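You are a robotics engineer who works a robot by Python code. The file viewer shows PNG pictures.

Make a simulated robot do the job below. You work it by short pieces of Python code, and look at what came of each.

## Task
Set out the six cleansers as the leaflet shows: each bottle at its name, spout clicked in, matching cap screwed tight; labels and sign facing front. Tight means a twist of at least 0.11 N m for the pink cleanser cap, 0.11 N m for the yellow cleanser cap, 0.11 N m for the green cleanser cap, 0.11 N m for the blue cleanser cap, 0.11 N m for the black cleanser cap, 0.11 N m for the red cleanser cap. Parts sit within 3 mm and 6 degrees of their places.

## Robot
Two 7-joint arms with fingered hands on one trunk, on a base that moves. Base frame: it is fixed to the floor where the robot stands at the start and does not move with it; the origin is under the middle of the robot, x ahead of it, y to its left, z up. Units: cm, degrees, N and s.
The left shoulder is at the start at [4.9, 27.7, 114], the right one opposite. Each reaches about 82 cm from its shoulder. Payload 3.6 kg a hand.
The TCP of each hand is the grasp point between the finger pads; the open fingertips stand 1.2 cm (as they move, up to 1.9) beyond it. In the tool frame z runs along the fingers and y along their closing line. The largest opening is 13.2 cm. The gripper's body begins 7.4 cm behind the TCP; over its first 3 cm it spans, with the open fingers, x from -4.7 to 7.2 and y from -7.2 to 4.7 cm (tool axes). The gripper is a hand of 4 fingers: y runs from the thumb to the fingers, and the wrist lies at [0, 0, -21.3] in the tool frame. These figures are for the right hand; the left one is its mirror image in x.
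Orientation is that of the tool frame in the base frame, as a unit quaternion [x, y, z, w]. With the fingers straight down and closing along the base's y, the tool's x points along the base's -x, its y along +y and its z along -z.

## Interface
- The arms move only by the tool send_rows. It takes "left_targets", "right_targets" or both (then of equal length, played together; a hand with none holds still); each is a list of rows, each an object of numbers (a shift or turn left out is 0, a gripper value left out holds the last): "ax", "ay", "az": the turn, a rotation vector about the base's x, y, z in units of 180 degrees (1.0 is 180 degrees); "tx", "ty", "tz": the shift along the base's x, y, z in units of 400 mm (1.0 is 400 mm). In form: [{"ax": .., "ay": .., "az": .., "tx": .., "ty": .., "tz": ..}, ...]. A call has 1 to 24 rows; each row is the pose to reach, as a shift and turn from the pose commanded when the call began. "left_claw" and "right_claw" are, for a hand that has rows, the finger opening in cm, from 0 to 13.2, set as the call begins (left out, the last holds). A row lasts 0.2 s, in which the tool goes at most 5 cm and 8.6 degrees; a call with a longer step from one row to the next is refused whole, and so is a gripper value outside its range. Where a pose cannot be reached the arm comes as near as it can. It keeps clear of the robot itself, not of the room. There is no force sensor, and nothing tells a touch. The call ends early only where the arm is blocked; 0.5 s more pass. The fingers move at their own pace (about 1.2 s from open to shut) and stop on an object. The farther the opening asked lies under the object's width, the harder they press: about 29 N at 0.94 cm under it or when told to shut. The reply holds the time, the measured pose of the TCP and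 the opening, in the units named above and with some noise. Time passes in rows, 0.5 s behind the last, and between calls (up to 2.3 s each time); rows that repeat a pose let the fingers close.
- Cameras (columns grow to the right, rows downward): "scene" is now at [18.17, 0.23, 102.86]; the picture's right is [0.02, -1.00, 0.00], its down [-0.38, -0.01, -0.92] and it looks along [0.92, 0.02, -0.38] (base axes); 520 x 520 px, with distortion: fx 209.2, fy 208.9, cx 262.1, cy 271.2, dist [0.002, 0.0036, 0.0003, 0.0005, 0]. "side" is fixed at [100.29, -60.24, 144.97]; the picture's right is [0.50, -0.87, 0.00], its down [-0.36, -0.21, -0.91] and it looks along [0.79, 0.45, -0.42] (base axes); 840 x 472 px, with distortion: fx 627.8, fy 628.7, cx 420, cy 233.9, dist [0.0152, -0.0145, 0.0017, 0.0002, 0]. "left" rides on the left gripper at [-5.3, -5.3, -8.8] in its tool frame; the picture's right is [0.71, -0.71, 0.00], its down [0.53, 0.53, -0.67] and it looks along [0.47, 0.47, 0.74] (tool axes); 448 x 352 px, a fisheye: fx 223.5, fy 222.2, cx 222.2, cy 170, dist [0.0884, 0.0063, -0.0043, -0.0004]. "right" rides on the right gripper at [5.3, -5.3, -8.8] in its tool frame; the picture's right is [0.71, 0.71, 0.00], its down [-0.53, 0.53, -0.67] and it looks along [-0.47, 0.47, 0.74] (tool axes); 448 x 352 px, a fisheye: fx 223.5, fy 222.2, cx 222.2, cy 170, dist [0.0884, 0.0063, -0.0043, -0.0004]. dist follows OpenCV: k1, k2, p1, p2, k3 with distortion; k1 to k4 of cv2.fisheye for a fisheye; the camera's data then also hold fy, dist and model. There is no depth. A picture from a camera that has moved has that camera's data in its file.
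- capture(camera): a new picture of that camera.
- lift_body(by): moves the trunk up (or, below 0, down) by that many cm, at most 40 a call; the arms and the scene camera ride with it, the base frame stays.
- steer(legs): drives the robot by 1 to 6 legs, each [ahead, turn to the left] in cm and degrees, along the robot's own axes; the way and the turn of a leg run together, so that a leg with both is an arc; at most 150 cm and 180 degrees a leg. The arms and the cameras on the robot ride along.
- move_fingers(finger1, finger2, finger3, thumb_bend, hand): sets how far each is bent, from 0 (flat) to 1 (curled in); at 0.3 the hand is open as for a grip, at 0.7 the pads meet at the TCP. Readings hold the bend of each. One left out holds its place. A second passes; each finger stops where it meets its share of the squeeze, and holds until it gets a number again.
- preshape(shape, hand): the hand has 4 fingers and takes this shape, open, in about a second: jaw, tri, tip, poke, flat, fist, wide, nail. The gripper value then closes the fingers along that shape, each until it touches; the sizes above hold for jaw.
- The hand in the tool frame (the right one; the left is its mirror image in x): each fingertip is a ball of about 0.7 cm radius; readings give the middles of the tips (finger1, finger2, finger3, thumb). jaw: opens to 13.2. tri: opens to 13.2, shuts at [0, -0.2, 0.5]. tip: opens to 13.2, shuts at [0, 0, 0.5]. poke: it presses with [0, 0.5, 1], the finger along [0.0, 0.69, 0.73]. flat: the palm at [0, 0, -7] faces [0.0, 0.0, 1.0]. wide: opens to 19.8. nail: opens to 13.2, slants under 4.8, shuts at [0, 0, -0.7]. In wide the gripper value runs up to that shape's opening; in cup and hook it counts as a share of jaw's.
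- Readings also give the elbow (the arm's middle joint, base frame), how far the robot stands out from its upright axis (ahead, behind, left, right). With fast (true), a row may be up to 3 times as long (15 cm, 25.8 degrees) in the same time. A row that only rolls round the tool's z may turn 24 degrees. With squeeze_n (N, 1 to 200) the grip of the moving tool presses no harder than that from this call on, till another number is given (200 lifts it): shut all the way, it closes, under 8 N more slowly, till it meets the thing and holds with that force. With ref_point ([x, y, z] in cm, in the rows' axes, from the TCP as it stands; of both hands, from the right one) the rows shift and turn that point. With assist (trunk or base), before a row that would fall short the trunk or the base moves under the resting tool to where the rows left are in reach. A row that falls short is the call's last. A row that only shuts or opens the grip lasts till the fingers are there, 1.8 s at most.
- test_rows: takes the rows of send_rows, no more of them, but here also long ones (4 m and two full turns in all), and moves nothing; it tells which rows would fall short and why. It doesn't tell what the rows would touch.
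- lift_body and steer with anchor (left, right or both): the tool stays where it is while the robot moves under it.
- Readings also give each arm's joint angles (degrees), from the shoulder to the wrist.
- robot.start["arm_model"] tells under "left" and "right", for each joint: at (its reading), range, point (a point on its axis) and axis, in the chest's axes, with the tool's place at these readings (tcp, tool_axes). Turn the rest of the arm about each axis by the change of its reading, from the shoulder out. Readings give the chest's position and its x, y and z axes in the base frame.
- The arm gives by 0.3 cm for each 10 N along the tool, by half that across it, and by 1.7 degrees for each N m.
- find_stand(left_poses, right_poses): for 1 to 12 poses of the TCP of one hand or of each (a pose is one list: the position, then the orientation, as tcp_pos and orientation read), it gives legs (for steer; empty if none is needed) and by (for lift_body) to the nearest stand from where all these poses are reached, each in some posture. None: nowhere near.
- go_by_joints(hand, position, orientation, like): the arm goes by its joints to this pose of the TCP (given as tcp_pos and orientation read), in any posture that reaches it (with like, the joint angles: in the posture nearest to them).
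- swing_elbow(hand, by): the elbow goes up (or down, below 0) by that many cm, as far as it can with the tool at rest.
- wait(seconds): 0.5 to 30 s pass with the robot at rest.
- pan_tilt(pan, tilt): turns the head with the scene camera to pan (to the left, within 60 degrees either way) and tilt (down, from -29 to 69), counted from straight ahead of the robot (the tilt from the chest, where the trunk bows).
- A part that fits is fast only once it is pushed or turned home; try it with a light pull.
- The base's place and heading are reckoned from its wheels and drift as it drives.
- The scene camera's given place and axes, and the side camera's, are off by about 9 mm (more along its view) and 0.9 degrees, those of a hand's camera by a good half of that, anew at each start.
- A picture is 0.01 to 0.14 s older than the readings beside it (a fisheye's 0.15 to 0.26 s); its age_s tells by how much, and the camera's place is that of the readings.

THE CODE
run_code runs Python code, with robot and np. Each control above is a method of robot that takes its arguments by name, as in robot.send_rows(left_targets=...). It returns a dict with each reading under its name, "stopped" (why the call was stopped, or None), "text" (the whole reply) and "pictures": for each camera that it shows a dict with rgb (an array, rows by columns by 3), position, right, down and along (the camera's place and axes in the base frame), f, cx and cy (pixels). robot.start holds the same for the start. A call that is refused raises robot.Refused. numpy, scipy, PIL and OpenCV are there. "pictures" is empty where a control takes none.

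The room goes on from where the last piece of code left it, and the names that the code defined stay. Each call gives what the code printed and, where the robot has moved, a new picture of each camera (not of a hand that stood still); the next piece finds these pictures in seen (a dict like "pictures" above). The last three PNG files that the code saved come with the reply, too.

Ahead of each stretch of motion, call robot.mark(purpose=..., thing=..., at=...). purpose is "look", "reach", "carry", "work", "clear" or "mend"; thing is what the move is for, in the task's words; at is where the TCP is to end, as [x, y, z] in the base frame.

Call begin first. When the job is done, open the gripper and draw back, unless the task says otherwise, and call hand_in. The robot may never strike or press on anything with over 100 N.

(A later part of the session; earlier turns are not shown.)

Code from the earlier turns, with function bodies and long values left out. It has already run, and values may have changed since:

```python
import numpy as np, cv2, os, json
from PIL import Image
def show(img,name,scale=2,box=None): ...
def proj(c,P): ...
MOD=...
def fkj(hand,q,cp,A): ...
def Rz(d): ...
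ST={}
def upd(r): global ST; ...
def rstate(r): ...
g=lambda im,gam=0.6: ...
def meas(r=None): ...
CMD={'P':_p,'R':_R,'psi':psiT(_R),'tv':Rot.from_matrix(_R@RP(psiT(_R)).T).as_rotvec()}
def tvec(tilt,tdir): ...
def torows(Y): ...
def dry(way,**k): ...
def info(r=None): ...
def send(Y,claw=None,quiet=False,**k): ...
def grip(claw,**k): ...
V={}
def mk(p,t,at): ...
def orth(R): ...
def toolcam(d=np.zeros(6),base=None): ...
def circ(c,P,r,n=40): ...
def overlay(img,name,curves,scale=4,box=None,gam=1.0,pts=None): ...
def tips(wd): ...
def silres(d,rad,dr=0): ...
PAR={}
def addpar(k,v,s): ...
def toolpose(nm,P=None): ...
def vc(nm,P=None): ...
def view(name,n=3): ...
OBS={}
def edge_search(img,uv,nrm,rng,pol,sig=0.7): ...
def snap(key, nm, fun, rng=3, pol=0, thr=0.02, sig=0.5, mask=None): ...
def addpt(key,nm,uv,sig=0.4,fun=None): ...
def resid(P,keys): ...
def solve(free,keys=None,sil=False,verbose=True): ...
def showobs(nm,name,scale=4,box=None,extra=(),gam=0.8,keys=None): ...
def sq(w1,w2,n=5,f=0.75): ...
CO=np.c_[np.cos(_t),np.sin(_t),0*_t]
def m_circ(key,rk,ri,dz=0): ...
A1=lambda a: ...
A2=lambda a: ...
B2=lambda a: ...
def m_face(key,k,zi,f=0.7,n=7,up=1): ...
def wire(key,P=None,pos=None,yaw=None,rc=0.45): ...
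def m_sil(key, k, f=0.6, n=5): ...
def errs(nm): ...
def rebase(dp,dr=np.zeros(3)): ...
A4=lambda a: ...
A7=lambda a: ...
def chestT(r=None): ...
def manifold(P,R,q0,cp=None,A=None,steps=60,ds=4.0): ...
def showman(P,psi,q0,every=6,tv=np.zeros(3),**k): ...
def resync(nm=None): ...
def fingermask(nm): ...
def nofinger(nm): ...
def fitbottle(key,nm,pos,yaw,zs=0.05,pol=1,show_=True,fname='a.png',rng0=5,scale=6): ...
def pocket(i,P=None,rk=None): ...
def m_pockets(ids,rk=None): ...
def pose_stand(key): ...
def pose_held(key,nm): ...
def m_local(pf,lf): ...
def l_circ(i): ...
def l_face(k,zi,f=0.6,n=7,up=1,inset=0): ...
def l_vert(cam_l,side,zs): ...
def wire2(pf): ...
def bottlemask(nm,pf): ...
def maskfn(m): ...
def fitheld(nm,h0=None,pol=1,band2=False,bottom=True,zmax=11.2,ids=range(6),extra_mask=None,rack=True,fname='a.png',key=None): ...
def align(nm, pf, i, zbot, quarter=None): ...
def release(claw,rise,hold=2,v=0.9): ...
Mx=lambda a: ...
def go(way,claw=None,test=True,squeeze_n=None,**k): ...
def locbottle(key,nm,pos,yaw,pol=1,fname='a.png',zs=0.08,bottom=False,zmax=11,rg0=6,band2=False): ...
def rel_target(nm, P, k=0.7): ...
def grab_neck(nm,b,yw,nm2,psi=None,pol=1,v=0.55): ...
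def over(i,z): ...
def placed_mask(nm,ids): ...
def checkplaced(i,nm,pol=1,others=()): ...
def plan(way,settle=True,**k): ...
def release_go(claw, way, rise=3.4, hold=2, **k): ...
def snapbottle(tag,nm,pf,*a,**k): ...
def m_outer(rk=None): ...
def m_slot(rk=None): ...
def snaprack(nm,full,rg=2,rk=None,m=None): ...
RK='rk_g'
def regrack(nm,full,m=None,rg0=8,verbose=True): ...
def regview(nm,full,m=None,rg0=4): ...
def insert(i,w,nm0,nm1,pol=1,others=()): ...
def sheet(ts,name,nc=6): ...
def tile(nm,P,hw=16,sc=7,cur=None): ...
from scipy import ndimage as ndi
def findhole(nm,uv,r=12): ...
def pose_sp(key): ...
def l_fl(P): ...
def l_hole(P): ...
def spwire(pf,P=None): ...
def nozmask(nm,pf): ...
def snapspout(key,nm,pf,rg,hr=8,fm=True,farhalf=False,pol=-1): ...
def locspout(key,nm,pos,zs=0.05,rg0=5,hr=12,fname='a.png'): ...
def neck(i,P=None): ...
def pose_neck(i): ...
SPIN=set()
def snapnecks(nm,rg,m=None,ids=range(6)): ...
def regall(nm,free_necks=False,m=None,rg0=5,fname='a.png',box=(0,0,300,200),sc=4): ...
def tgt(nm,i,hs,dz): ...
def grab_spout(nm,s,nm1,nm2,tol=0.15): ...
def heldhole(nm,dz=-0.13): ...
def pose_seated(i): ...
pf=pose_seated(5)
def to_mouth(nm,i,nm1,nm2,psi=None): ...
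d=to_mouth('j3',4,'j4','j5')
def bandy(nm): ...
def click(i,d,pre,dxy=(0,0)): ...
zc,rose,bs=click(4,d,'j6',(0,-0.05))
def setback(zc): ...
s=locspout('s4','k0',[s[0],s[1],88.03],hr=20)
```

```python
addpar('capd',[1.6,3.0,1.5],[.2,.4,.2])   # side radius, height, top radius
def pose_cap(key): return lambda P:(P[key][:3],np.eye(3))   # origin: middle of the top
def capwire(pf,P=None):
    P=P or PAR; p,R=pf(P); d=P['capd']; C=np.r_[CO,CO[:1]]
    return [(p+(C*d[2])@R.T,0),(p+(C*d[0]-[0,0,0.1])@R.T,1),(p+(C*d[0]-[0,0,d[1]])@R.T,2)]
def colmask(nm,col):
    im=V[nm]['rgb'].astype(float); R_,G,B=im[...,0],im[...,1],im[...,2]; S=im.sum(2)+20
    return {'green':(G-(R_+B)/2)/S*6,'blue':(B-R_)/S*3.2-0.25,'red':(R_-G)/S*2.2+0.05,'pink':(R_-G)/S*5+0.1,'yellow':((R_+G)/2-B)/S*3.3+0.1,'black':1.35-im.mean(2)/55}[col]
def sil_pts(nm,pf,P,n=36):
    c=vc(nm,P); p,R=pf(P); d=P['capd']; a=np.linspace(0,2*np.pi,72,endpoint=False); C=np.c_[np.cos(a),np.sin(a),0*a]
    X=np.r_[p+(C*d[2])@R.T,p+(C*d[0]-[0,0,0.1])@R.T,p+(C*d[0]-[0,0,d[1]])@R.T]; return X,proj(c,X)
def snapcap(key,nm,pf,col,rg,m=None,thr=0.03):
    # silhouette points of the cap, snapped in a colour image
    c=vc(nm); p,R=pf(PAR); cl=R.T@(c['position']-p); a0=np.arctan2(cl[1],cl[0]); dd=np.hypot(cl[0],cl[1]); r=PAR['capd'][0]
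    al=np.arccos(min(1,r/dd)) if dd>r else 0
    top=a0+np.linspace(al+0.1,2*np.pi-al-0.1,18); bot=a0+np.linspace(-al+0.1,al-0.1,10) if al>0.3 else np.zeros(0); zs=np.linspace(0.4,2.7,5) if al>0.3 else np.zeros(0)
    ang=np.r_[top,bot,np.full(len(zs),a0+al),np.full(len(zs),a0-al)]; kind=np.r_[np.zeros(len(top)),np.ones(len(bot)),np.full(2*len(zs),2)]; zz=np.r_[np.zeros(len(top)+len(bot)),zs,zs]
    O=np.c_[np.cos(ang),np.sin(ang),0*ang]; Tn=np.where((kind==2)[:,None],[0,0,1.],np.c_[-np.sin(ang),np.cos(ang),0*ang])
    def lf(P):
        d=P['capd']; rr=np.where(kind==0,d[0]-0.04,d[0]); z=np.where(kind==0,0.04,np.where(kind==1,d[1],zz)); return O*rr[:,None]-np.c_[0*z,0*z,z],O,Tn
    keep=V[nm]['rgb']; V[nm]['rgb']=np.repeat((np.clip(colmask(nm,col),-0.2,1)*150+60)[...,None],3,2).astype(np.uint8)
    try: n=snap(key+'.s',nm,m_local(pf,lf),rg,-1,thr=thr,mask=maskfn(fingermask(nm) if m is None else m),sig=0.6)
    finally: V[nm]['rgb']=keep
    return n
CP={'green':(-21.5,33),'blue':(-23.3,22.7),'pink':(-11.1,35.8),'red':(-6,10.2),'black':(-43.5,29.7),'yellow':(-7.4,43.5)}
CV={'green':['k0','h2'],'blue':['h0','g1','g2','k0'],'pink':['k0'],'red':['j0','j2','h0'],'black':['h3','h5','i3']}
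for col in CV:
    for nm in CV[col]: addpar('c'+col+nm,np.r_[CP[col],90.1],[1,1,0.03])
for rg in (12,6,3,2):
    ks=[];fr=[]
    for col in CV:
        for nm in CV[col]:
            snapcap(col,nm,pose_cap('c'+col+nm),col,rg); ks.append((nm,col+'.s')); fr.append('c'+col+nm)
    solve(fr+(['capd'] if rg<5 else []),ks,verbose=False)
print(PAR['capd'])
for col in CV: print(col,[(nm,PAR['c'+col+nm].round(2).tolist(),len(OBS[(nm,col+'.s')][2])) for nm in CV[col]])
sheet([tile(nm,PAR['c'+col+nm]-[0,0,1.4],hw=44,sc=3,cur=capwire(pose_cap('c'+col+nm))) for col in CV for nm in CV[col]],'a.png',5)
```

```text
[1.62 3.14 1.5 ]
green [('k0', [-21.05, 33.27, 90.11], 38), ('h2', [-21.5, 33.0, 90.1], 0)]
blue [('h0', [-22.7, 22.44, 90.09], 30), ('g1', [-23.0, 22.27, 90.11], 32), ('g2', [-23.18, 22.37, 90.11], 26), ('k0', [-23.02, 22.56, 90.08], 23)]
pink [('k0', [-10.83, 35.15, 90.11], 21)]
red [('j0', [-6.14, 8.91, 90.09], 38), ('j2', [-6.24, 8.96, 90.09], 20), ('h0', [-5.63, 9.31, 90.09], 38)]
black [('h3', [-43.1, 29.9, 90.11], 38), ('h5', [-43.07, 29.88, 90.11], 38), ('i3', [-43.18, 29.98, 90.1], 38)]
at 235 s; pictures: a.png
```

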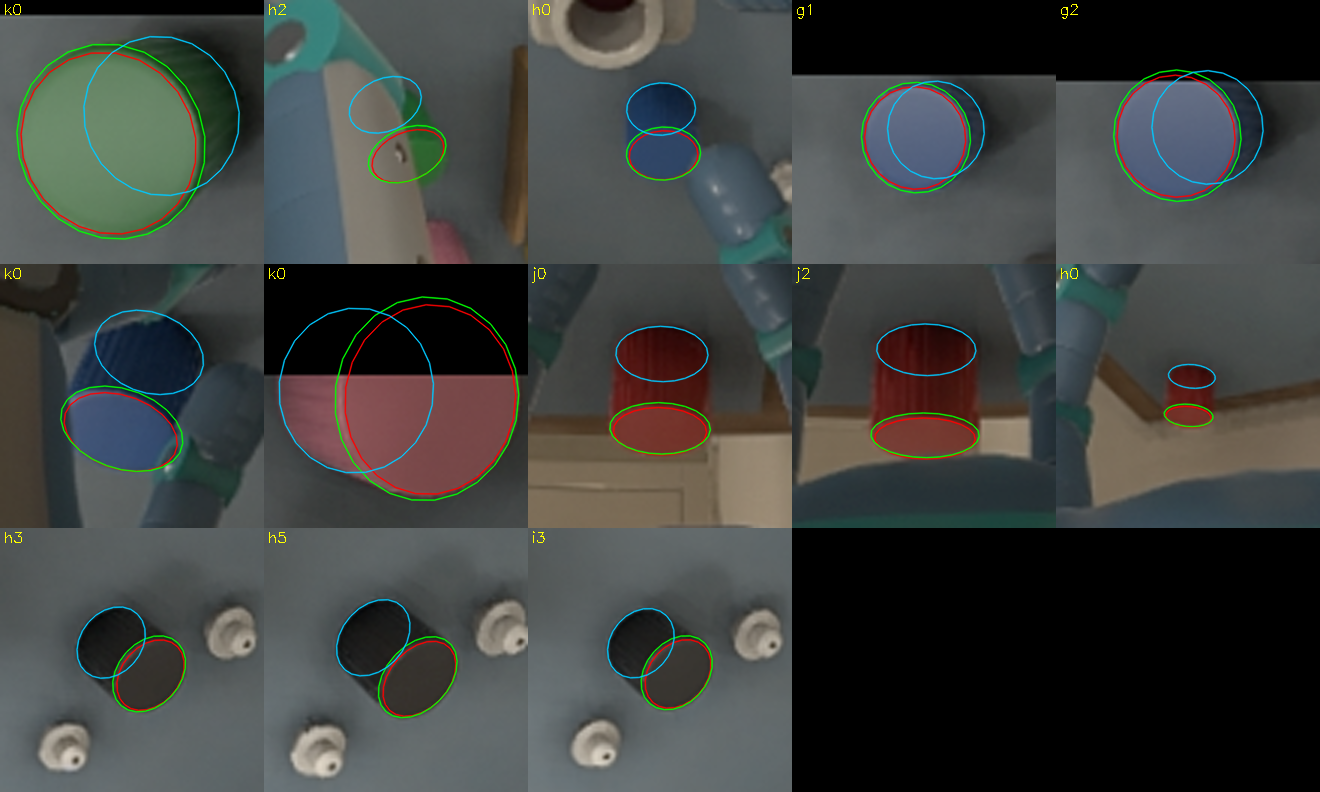

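```python
def grab_spout(nm,s,nm1,nm2,tol=0.15,claw=None,psi=None):
    psi=CMD['psi'] if psi is None else psi; tv=CMD['tv']
    t=rel_target(nm,[s[0],s[1],s[2]+1.33]); go([(t[0],t[1],t[2]+1.4,psi,tv),(t[0],t[1],t[2],psi,tv)],v=0.65,w=3,claw=claw)
    view(nm1); s2=locspout('stmp',nm1,s,hr=14,fname='b.png'); d=s2-toolpose(nm1)[0]+[0,0,1.3]; print('spout-tcp',d)
    if np.abs(d).max()>0.6: raise RuntimeError('off')
    if np.abs(d).max()>tol: send(np.array([np.r_[CMD['P']+d*[1.1,1.1,1],psi,tv]]))
    grip(0,squeeze_n=7); print(ST['right_fingertips'])
    view(nm2,5); heldhole(nm2); show(g(V[nm2]['rgb'],0.55),'a.png',10,(165,105,265,195))
grab_spout('k0',[s[0],s[1],88.04],'k1','k2',claw=3.2)
```

```text
rows 7
t 237.0 tcp [-17.02  27.98  89.29] psi 270.0 err [-0.03  0.11 -0.2 ] [ 0.1 -0.1 -0. ] w 3.2 elbow [-18.   3. 126.] q [22, 76, -53, 56, -82, 57, -39] 
stmp [-17.09  27.43  88.03] [('stmp.h', 2, 0.0), ('stmp.f', 6, 0.5)]
spout-tcp [-0.13 -0.27 -0.05]
t 237.5 tcp [-17.05  27.54  89.17] psi 270.0 err [ 0.08 -0.03 -0.26] [ 0.1 -0.1 -0. ] w 3.2 elbow [-17.   3. 126.] q [21, 77, -53, 58, -82, 56, -38] 
t 238.8 tcp [-17.03  27.58  89.32] psi 270.0 err [ 0.1   0.01 -0.11] [ 0.1 -0.1 -0. ] w 0.89 elbow [-17.   3. 126.] q [21, 77, -53, 58, -82, 56, -38] 
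[[1.26, -0.06, 0.47], [-0.03, 1.24, 0.63], [-1.19, 0.0, 0.65], [0.01, -0.99, 0.54]]
hole [212.2 160.6] 41 rel tcp [ 0.06  0.06 -0.13]
at 239 s; pictures: scene, right, side, b.png, a.png
```

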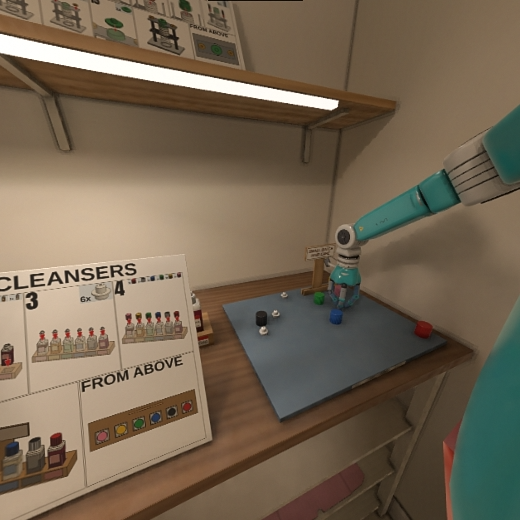

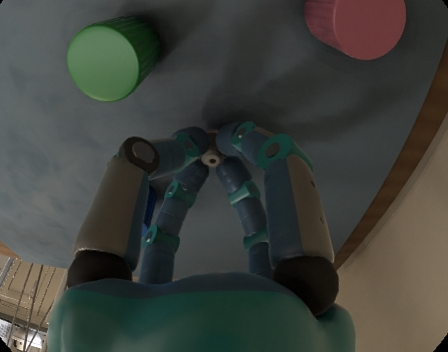

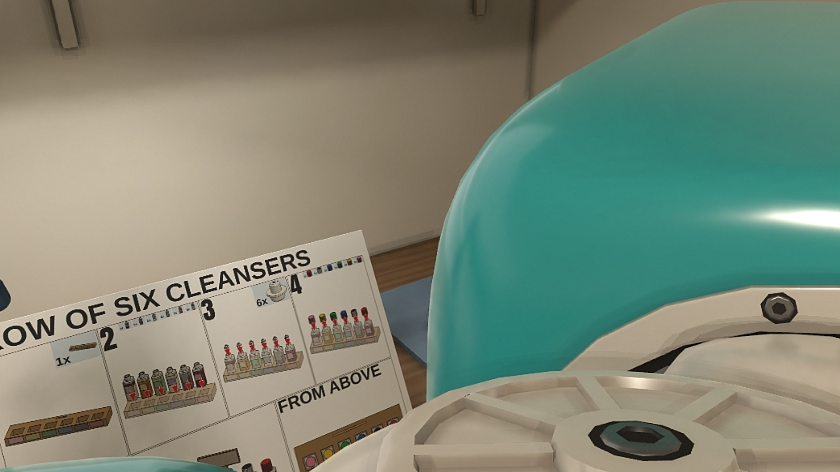

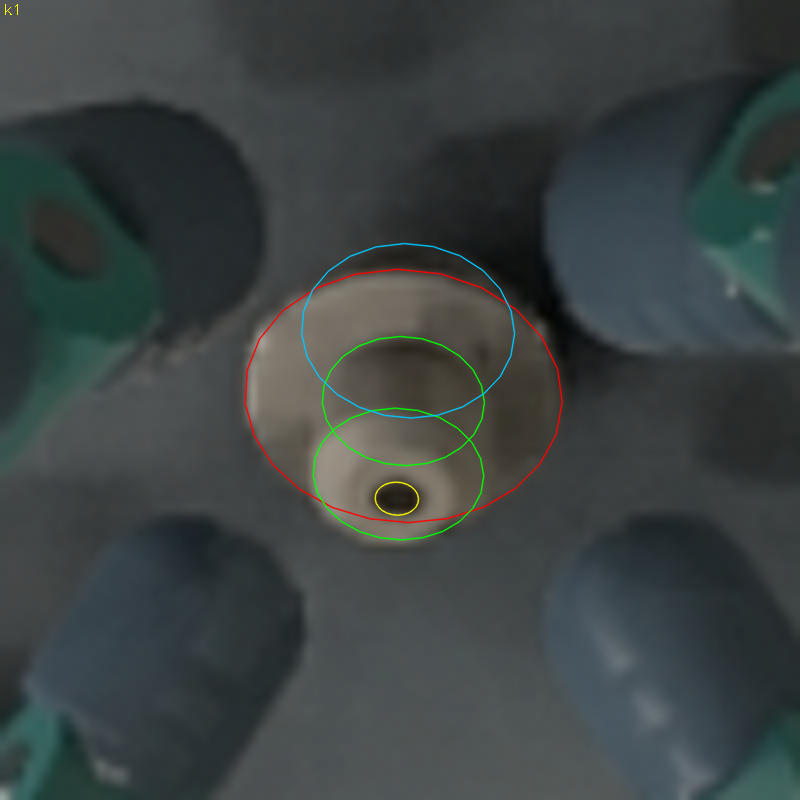

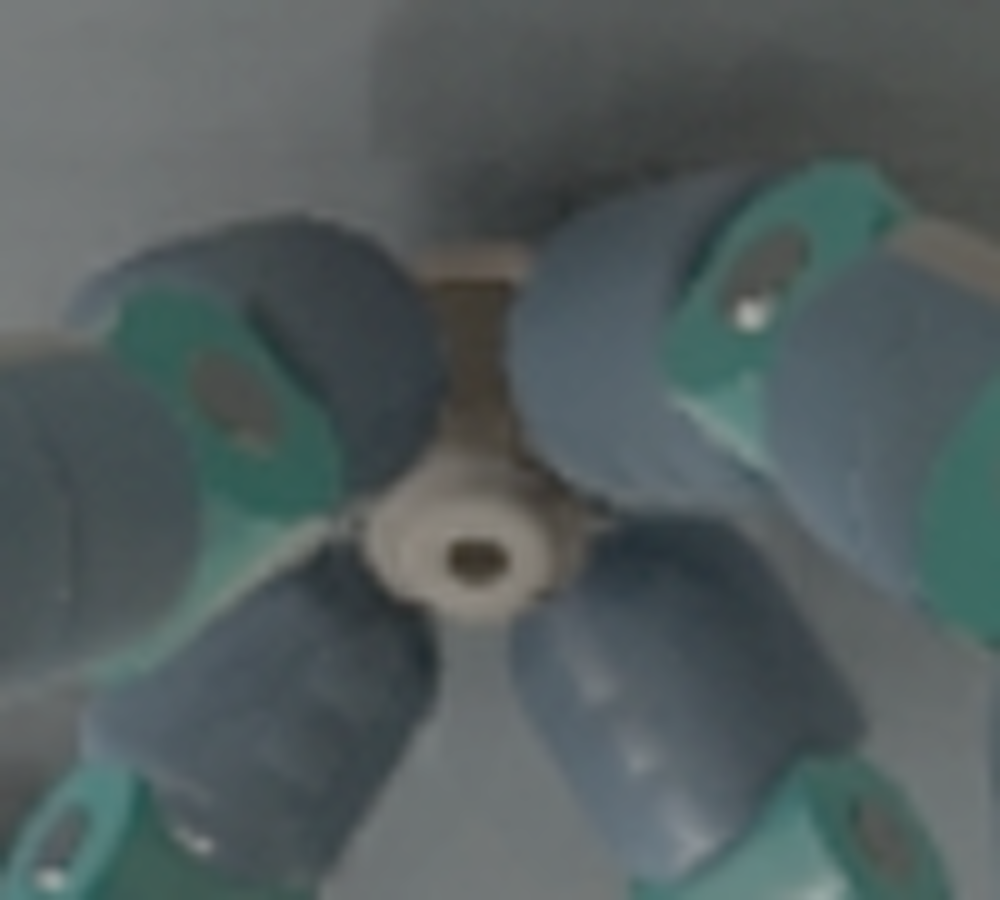

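```python
m=MOD['right']; print(m['rg']); cp,A=chestT(); q=np.array(ST['right_joint angles'],float); pts=fkj('right',q,cp,A)[2]; print(cp,pts.round(1), np.linalg.norm(pts[3]-pts[1]),np.linalg.norm(pts[5]-pts[3]), ST['trunk travel left (down, up)'],ST['stands out']); 
for phi,cz in ((145.5,133.4),(145.5,128)):
    cpL=np.array([-62.65,-31.2,cz]); AL=Rz(phi)
    print('phi',phi,cz,'red'); showman((-6.1,8.9,89.6),270,[-10,90,-53,61,-61,49,-56],every=8,cp=cpL,A=AL)
    print('pink'); showman((-10.8,35.2,89.6),270,[0,80,-53,30,-61,49,-56],every=12,cp=cpL,A=AL)
```

```text
[[ -66.  170.]
 [ -23.  147.]
 [-147.  147.]
 [   2.  144.]
 [-164.  164.]
 [-115.  115.]
 [-172.  172.]]
[-63.22 -33.08 133.54] [[-45.  -21.5 133.7]
 [-39.4 -17.8 133.8]
 [-32.1 -12.1 132. ]
 [-17.    2.9 126.3]
 [-15.   11.1 121.6]
 [-16.9  27.3 110.9]
 [-16.9  27.4 105.4]] 31.34081208637762 28.945291243932825 [-61.3, 6.3] [52.9, 26.0, 52.9, 74.6]
phi 145.5 133.4 red
   [  -2.   82. -143.   78.   91.   54. -161.] elbow [-28.  17. 128.] margin 4 
   [ -17.   88. -119.   79.   81.   45. -161.] elbow [-26.  15. 131.] margin 28 
   [ -34.   90.  -94.   79.   72.   38. -158.] elbow [-24.  14. 133.] margin 32 
   [ -51.   89.  -70.   79.   61.   32. -153.] elbow [-23.  12. 134.] margin 15 
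   [ -65.   85.  -49.   78.   46.   27. -145.] elbow [-21.   9. 136.] margin 1 
   [ -74.   80.  -32.   78.   26.   22. -131.] elbow [-19.   7. 137.] margin -8 
   [ -68.   29.   43.   78. -103.   63.  -66.] elbow [-18. -14. 125.] margin -2 
   [ -57.   20.   61.   79. -119.   78.  -72.] elbow [-21. -15. 118.] margin 9 
   [ -45.   15.   79.   79. -135.   90.  -81.] elbow [-25. -13. 113.] margin 21 
pink
   [ -9.  73. -93.  11.  14.  62. -88.] elbow [-29.  14. 120.] margin 9 BAD
   [ -9.  73. -93.  11.  14.  62. -88.] elbow [-29.  14. 120.] margin 9 BAD
   [ -9.  73. -93.  11.  14.  62. -88.] elbow [-29.  14. 120.] margin 9 BAD
   [ -9.  73. -93.  11.  14.  62. -88.] elbow [-29.  14. 120.] margin 9 BAD
   [ -9.  73. -93.  11.  13.  62. -88.] elbow [-29.  14. 120.] margin 9 BAD
   [-13.  73. -67.  11. -11.  62. -85.] elbow [-30.  14. 120.] margin 9 BAD
   [-10.  73. -86.  11.   7.  62. -87.] elbow [-29.  14. 120.] margin 9 BAD
   [-10.  73. -86.  11.   7.  62. -87.] elbow [-29.  14. 120.] margin 9 BAD
   [-10.  73. -86.  11.   7.  62. -87.] elbow [-29.  14. 120.] margin 9 BAD
   [-10.  73. -86.  11.   7.  62. -87.] elbow [-29.  14. 120.] margin 9 BAD
phi 145.5 128 red
   [  -7.   94. -134.   86.   82.   52. -162.] elbow [-28.  17. 128.] margin 13 
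   [ -25.   97. -110.   86.   75.   46. -161.] elbow [-26.  16. 130.] margin 37 
   [ -45.   97.  -86.   86.   70.   41. -159.] elbow [-25.  14. 132.] margin 21 
   [ -64.   96.  -62.   86.   63.   36. -156.] elbow [-24.  13. 133.] margin 2 
   [ -65.   22.   60.   86. -112.   80.  -67.] elbow [-19. -16. 117.] margin 1 
pink
   [ -15.   55.   83.   36. -160.   91.  -79.] elbow [-28.  12. 113.] margin 4 
   [ -28.   59.   55.   36. -125.   83.  -70.] elbow [-25.  10. 116.] margin 32 
   [-37.  68.  26.  35. -91.  72. -66.] elbow [-23.  11. 120.] margin 29 
   [-40.  77.  -4.  35. -57.  62. -69.] elbow [-24.  12. 123.] margin 26 
   [-35.  85. -34.  35. -28.  56. -77.] elbow [-25.  14. 125.] margin 31 
   [-21.  89. -70.  36.  -0.  54. -86.] elbow [-27.  16. 125.] margin 34 
   [  -3.   89. -106.   36.   24.   55.  -94.] elbow [-29.  18. 125.] margin 34 
   [  11.   85. -143.   35.   50.   60. -102.] elbow [-31.  19. 124.] margin 4
at 239 s; pictures: none, as the robot has not moved
```

```python
P=CMD['P']; p3=pocket(3)
mk('carry','spout',(p3[0],p3[1],100.3))
go([(P[0],P[1],P[2]+1.8,270),(P[0]-0.8,P[1]-0.8,94.5,266),(-25.5,20,103.5,243)],v=3.0,vs=0.6,settle=False)
r=robot.steer(legs=[[0,28]]); upd(r); rstate(r); print(r['text'].split('\n')[0])
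view('k3',5); resync('k3'); info()
addpar('rk_k',PAR[RK],[2,2,1.5]); RK='rk_k'; regrack('k3',range(6)); showobs('k3','a.png',3,(0,0,448,260)); heldhole('k3')
```

```text
rows 11
t 241.5 tcp [-25.46  20.02 103.53] psi 243.0 err [0.04 0.02 0.03] [-0.3  0.  -0. ] w 0.93 elbow [-14.  -1. 141.] q [19, 105, -50, 105, -81, 56, 18] 
centre [-62.09 -31.15] phi 145.0 corner [-70.23   1.16] pivot [-64.55 -29.43] None
t: 243.9
t 243.9 tcp [-53.41  33.17 103.62] psi 270.5 err [0.01 0.12 0.01] [ 0.1 -0.1 -0. ] w 0.93 elbow [-33.  20. 141.] q [18, 106, -50, 105, -81, 56, 18] 
  rk_k [-76.095, 31.059, -0.545] +- [0.03, 0.02, 0.14]
  rms {'k3/outer': (17, 0.14), 'k3/slot': (12, 0.18)}
hole [213.6 161.8] 71 rel tcp [ 0.13 -0.03 -0.13]
at 244 s; pictures: scene, right, left, side, a.png
```

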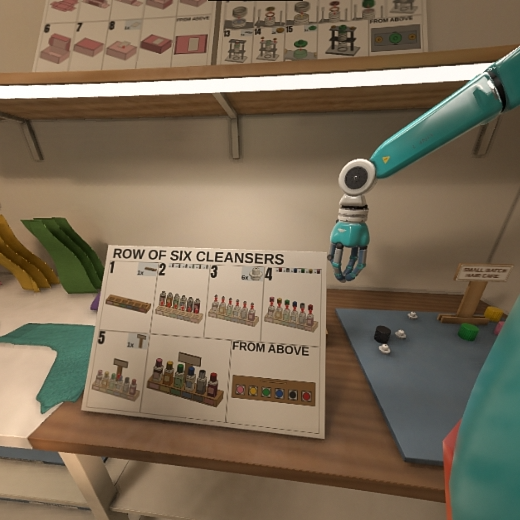

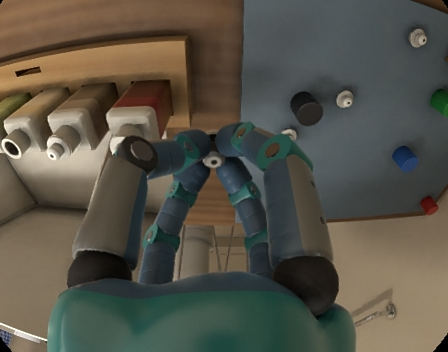

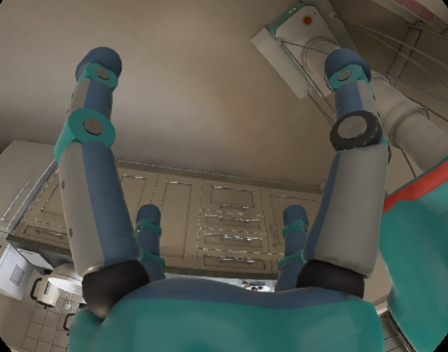

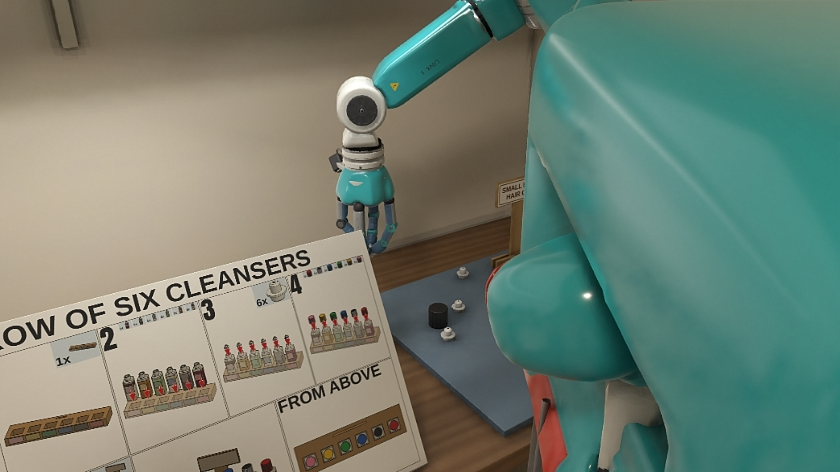

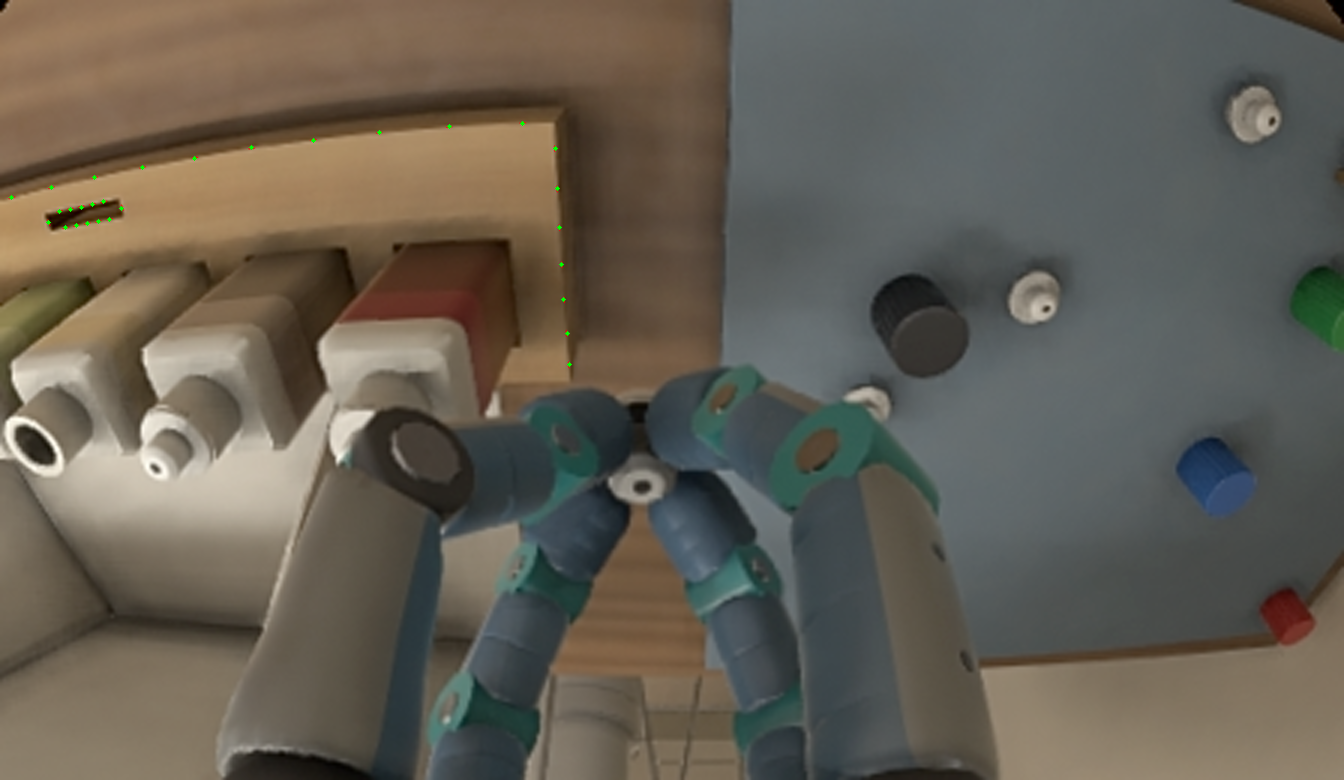

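```python
def carry_over(i,way,nm,hs=(0.15,-0.05),psi=270,**k):
    p=neck(i); go(list(way)+[(p[0]-hs[0],p[1]-hs[1],103.2,psi)],**k)
    view(nm,5); regall(nm,True,box=(0,0,448,200),sc=3,fname='b.png'); p,R=toolpose(nm); print('neck-tcp',neck(i)-p)
carry_over(3,[(-62,32,104.2,270)],'k4',v=3.0)
d=to_mouth('k4',3,'k5','k6')
```

```text
rows 9
t 246.0 tcp [-73.16  31.29 103.2 ] psi 270.1 err [0.01 0.25 0.  ] [ 0.1 -0.2  0.1] w 0.93 elbow [-45.  24. 129.] q [43, 73, -50, 93, -99, 82, 37] 
k4 view [ 0.25 -0.21 -0.04 -0.06  0.07 -0.06] [('outer', 22, 0.3), ('slot', 12, 0.2), ('n0', 14, 0.2), ('n1', 24, 0.3), ('n2', 9, 0.1), ('n3', 18, 0.5)]
[[-0.06, 0.01, 0.03], [-0.04, 0.01, 0.0], [-0.03, -0.01, 0.01], [-0.01, -0.04, 0.0], [0.0, 0.0, 0.0], [0.0, 0.0, 0.0]]
neck-tcp [-0.09  0.1  -4.36]
hole [213.7 161.6] 101 rel tcp [ 0.13 -0.02 -0.13]
rows 6
t 247.3 tcp [-73.36  31.3  101.29] psi 270.1 err [0.02 0.15 0.03] [ 0.1 -0.1  0.1] w 0.93 elbow [-46.  24. 128.] q [42, 71, -51, 91, -101, 80, 36] 
k5 view [ 0.26 -0.17  0.08 -0.04  0.13 -0.03] [('outer', 22, 0.2), ('slot', 12, 0.2), ('n1', 24, 0.3), ('n3', 5, 0.3)]
hole [213.6 161.6] 92 rel tcp [ 0.13 -0.02 -0.13]
neck-plug [ 0.15  0.07 -2.45]
rows 3
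t 248.1 tcp [-73.26  31.33 101.01] psi 270.1 err [-0.03  0.11 -0.05] [ 0.1 -0.1  0.1] w 0.93 elbow [-46.  24. 128.] q [42, 71, -51, 91, -101, 80, 36] 
k6 view [ 0.23 -0.2   0.24  0.03  0.14 -0.01] [('outer', 22, 0.2), ('slot', 12, 0.1), ('n1', 24, 0.4)]
hole [213.6 161.7] 95 rel tcp [ 0.13 -0.02 -0.13]
neck-plug [ 0.06 -0.   -2.22]
at 248 s; pictures: scene, right, side, b.png, a.png
```

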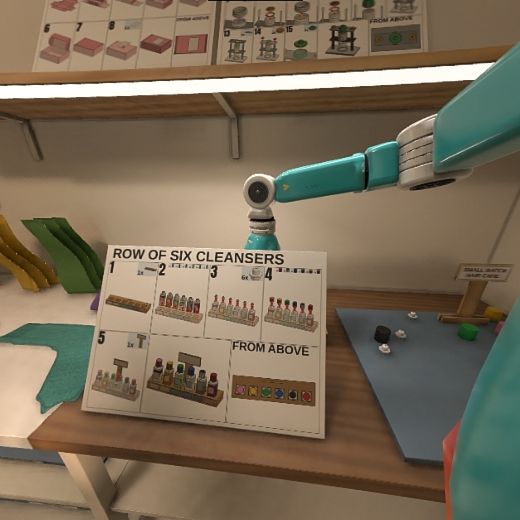

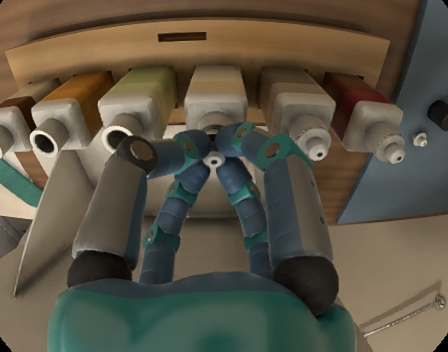

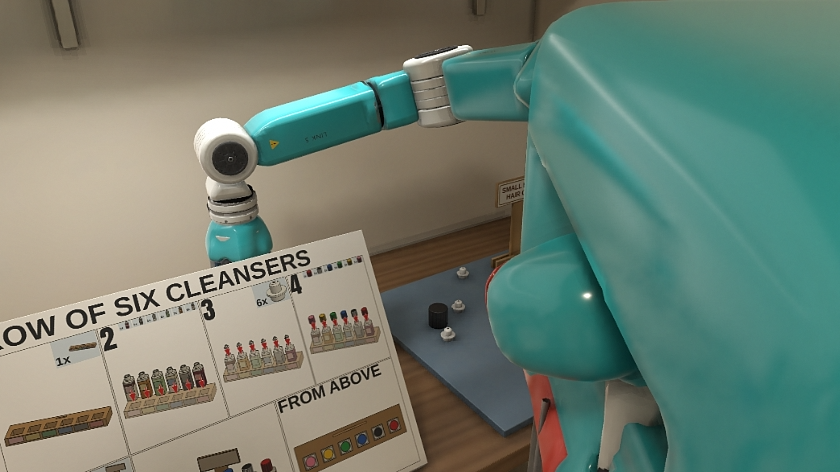

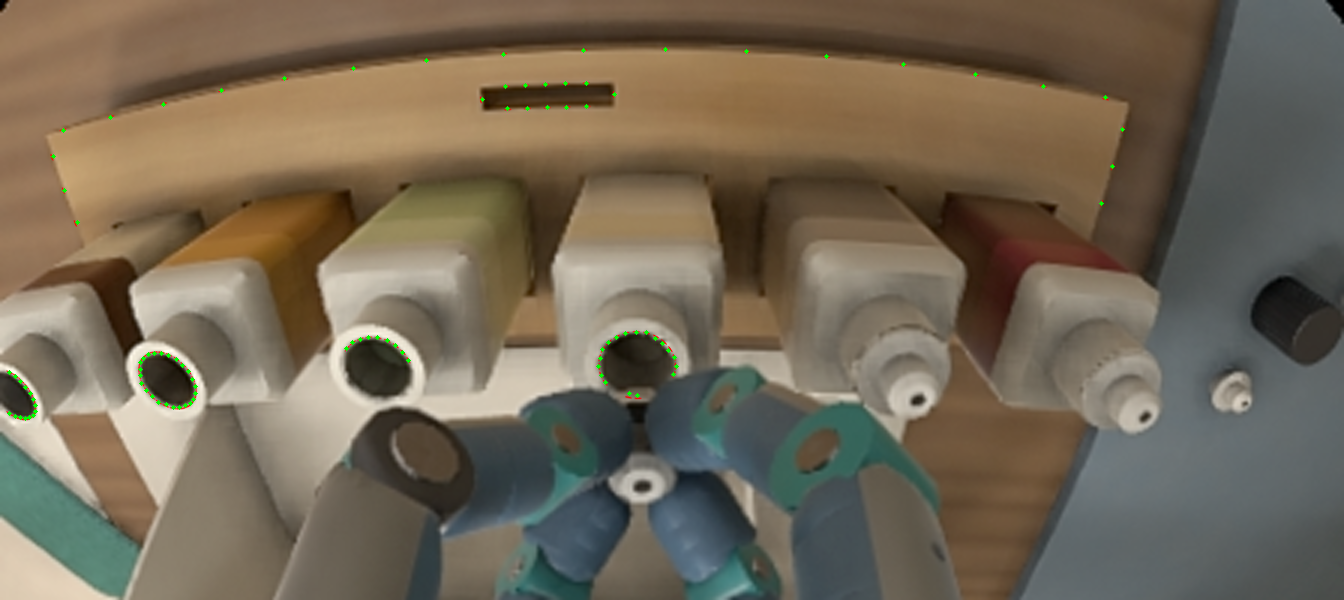

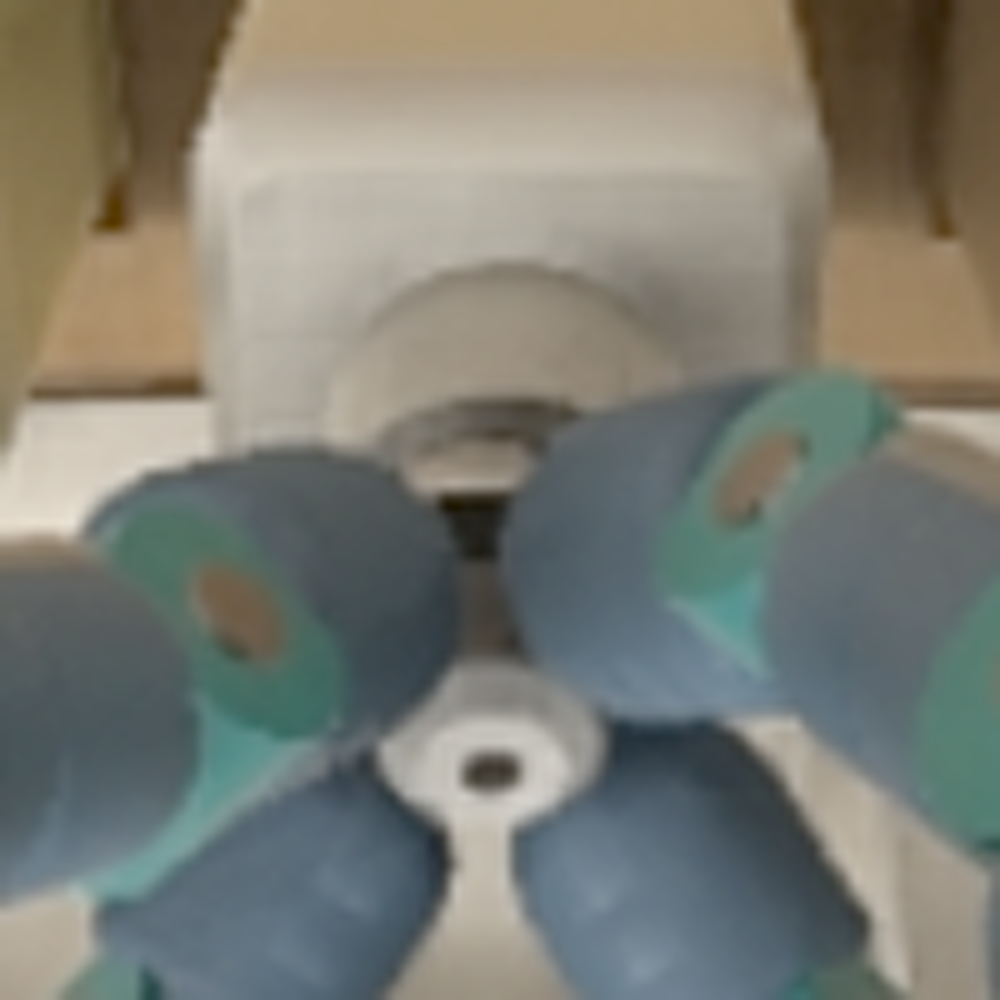

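```python
def click(i,d,pre,dxy=(0,0)):
    psi=CMD['psi']; tv=CMD['tv']; P=CMD['P'].copy(); mk('work','spout',(P[0],P[1],P[2]-1.0))
    go([(P[0]+dxy[0],P[1]+dxy[1],P[2]-0.12,psi,tv),(P[0]+dxy[0],P[1]+dxy[1],P[2]+d[2]+1.32,psi,tv)],v=0.28,w=2)
    nm=pre+'a'; view(nm,3); regall(nm,fname=None); heldhole(nm); e=neck(i)-toolpose(nm)[0]; print('neck-tcp',e,'band',bandy(nm))
    show(g(V[nm]['rgb'],0.6),'a.png',7,(165,85,265,185))
    if e[2]<-1.8: raise RuntimeError('not in?')
    P=CMD['P'].copy(); go([(P[0],P[1],P[2]-0.55,psi,tv)],v=0.3,w=2)
    nm=pre+'b'; view(nm,3); regall(nm,fname=None); heldhole(nm); e=neck(i)-toolpose(nm)[0]; b0=bandy(nm); print('neck-tcp',e,'band',b0); zc=meas()[0][2]
    P=CMD['P'].copy(); go([(P[0],P[1],zc+0.8,psi,tv)],v=0.45,w=2)
    nm=pre+'c'; view(nm,3); regall(nm,fname=None); heldhole(nm); e2=neck(i)-toolpose(nm)[0]; b1=bandy(nm); print('neck-tcp',e2,'band',b1,'rose',e[2]-e2[2],'band shift',b1-b0)
    Image.fromarray(np.hstack([overlay(V[pre+x],None,[],6,(170,70,260,185),0.6) for x in 'bc'])).save('b.png'); return zc,e[2]-e2[2],b1-b0
zc,rose,bs=click(3,d,'k7',(0.13,-0.03))
```

```text
rows 6
t 249.4 tcp [-73.11  31.51 100.35] psi 270.1 err [-0.01  0.31  0.19] [ 0.2 -0.   0.1] w 0.94 elbow [-46.  24. 128.] q [41, 71, -51, 90, -101, 79, 36] 
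k7a view [ 0.23 -0.18 -0.02 -0.02  0.07  0.03] [('outer', 21, 0.2), ('slot', 12, 0.1), ('n1', 24, 0.4)]
hole [213.  161.2] 104 rel tcp [ 0.1   0.01 -0.13]
neck-tcp [-0.01 -0.07 -1.56] band 100.34607968325065
rows 3
t 250.1 tcp [-73.17  31.53 100.31] psi 270.1 err [-0.07  0.34  0.7 ] [0.2 0.1 0.1] w 0.96 elbow [-46.  24. 127.] q [42, 70, -51, 90, -101, 79, 36] 
k7b view [ 0.24 -0.21 -0.02 -0.02  0.09 -0.01] [('outer', 22, 0.2), ('slot', 12, 0.1), ('n1', 24, 0.4)]
hole [212.8 161.4] 87 rel tcp [ 0.09  0.   -0.13]
neck-tcp [ 0.05 -0.07 -1.53] band 100.26290951966632
rows 6
t 251.6 tcp [-73.09  31.39 100.94] psi 270.1 err [ 0.01  0.2  -0.17] [-0.  -0.2  0.1] w 0.95 elbow [-46.  24. 128.] q [42, 71, -51, 91, -101, 80, 36] 
k7c view [ 0.14 -0.23 -0.02 -0.08  0.04 -0.1 ] [('outer', 22, 0.2), ('slot', 12, 0.2), ('n1', 24, 0.4), ('n3', 2, 0.2)]
hole [212.6 161.1] 92 rel tcp [ 0.07  0.02 -0.13]
neck-tcp [ 0.02 -0.02 -2.09] band 100.48379895053642 rose 0.5636976383590309 band shift 0.22088943087010193
at 252 s; pictures: scene, side, a.png, b.png
```

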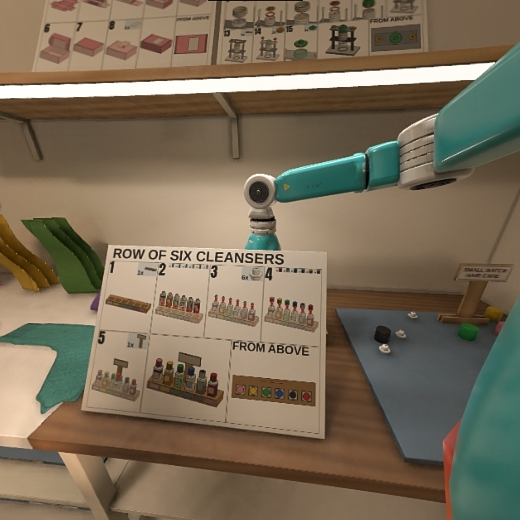

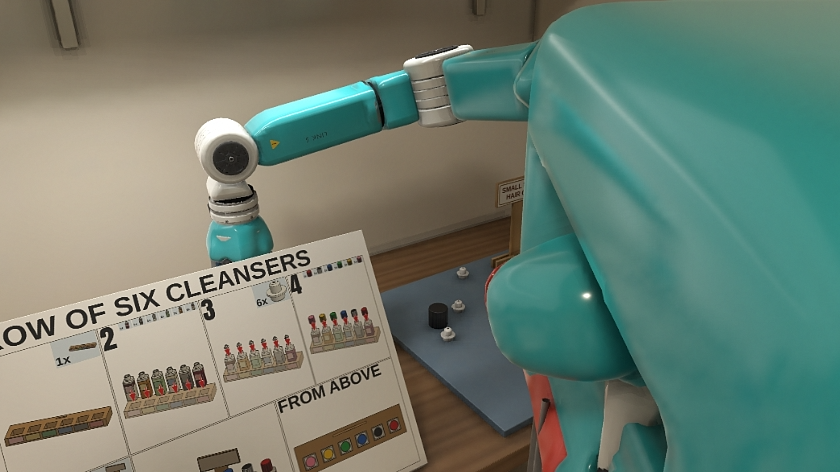

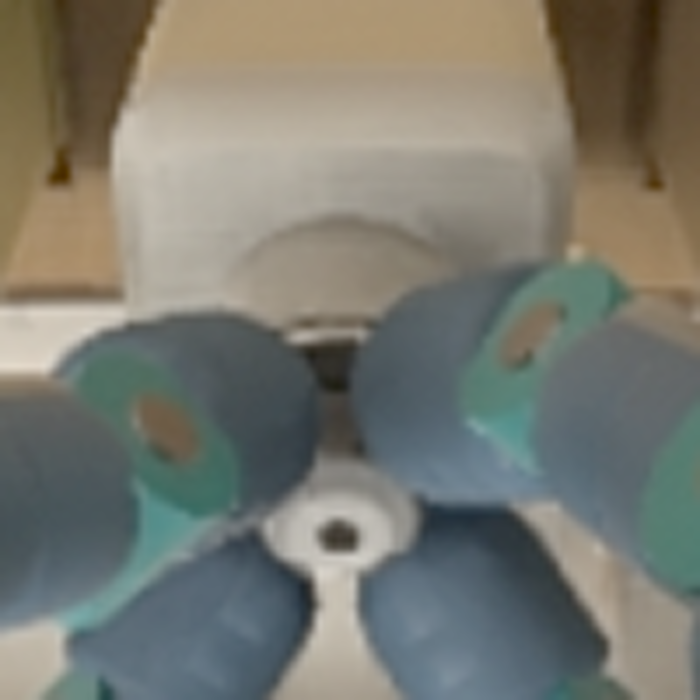

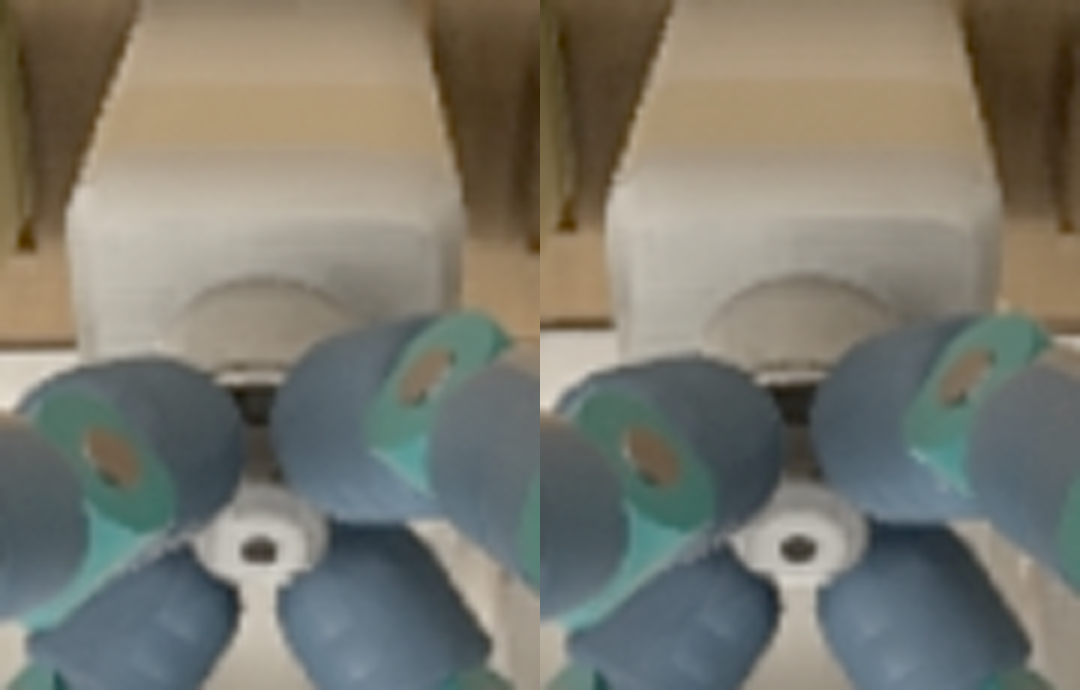

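```python
s2=locspout('s2','k3',[-37.5,31.0,88.04],hr=14,fname=None); s3=locspout('s3','k3',[-29.6,40.2,88.04],hr=14,fname=None); s1=locspout('s1','k4',[-44,25.2,88.04],hr=10,fname=None)
setback(zc); SPIN.add(3)
s=s2; mk('reach','spout',(s[0],s[1],89.3))
release_go(3.4,[(-62,31.3,103.4,272),(-49,31.2,101,277),(s[0]-2,s[1],95,283),(s[0],s[1],92.4,284)],v=3.2,rise=2.6)
view('l0'); s=locspout('s2','l0',[s[0],s[1],88.04],hr=16)
```

```text
s2 [-37.46  30.81  88.03] [('s2.h', 2, 0.1), ('s2.f', 10, 0.2)]
s3 [-29.57  40.08  88.03] [('s3.h', 2, 0.1), ('s3.f', 9, 0.2)]
s1 [-43.98  24.95  88.03] [('s1.h', 2, 0.1), ('s1.f', 8, 0.3)]
rows 2
t 252.3 tcp [-73.12  31.36 100.36] psi 270.1 err [-0.02  0.17 -0.03] [-0.  -0.2  0.1] w 0.96 elbow [-46.  24. 128.] q [42, 71, -51, 90, -101, 79, 36] 
rows 19
t 257.0 tcp [-37.33  30.9   92.37] psi 283.7 err [ 0.12  0.09 -0.03] [ 0.   0.  -0.3] w 3.45 elbow [-31.  19. 139.] q [-2, 105, -63, 97, -69, 26, -20] 
s2 [-37.26  30.86  88.02] [('s2.h', 2, 0.1), ('s2.f', 10, 0.2)]
at 257 s; pictures: scene, right, side, a.png
```

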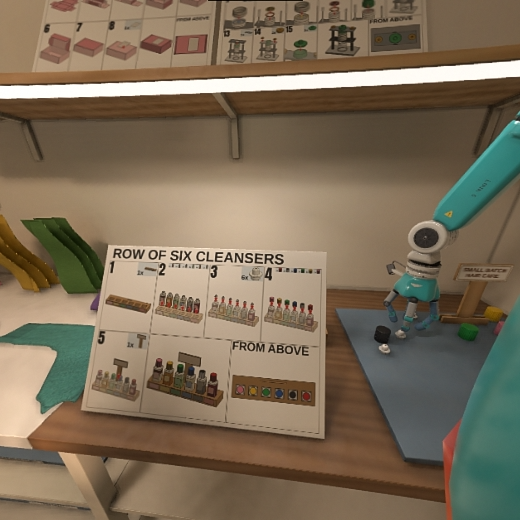

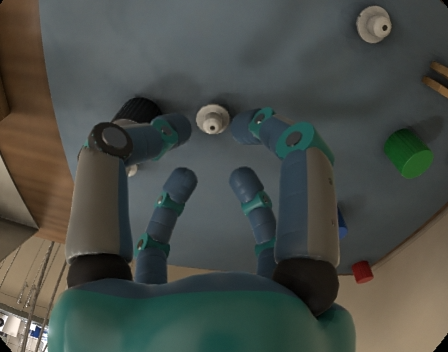

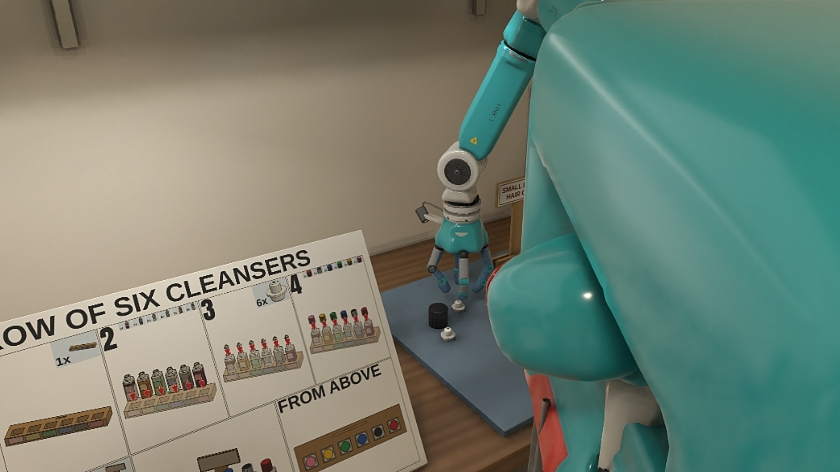

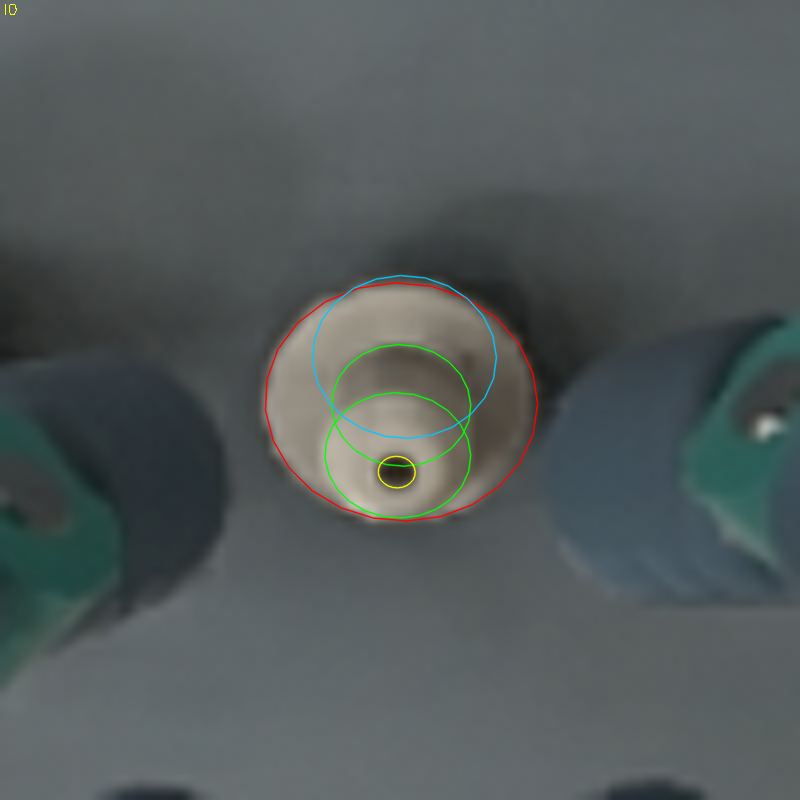

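```python
grab_spout('l0',[s[0],s[1],88.04],'l1','l2')
```

```text
rows 8
t 258.8 tcp [-37.42  31.13  89.38] psi 283.7 err [0.05 0.18 0.08] [ 0.1 -0.1 -0.3] w 3.45 elbow [-30.  19. 136.] q [-1, 100, -64, 93, -74, 26, -18] 
stmp [-37.47  30.96  88.03] [('stmp.h', 2, 0.2), ('stmp.f', 9, 0.1)]
spout-tcp [-0.09 -0.04  0.  ]
t 260.1 tcp [-37.49  31.19  89.45] psi 283.7 err [-0.02  0.24  0.15] [ 0.1  0.1 -0.3] w 0.83 elbow [-31.  19. 137.] q [-1, 100, -63, 93, -73, 26, -18] 
[[1.08, -0.03, 0.74], [0.08, 1.16, 0.54], [-1.29, 0.0, 0.68], [0.01, -1.21, 0.52]]
hole [209.5 162. ] 68 rel tcp [-0.08 -0.07 -0.13]
at 260 s; pictures: scene, right, side, b.png, a.png
```

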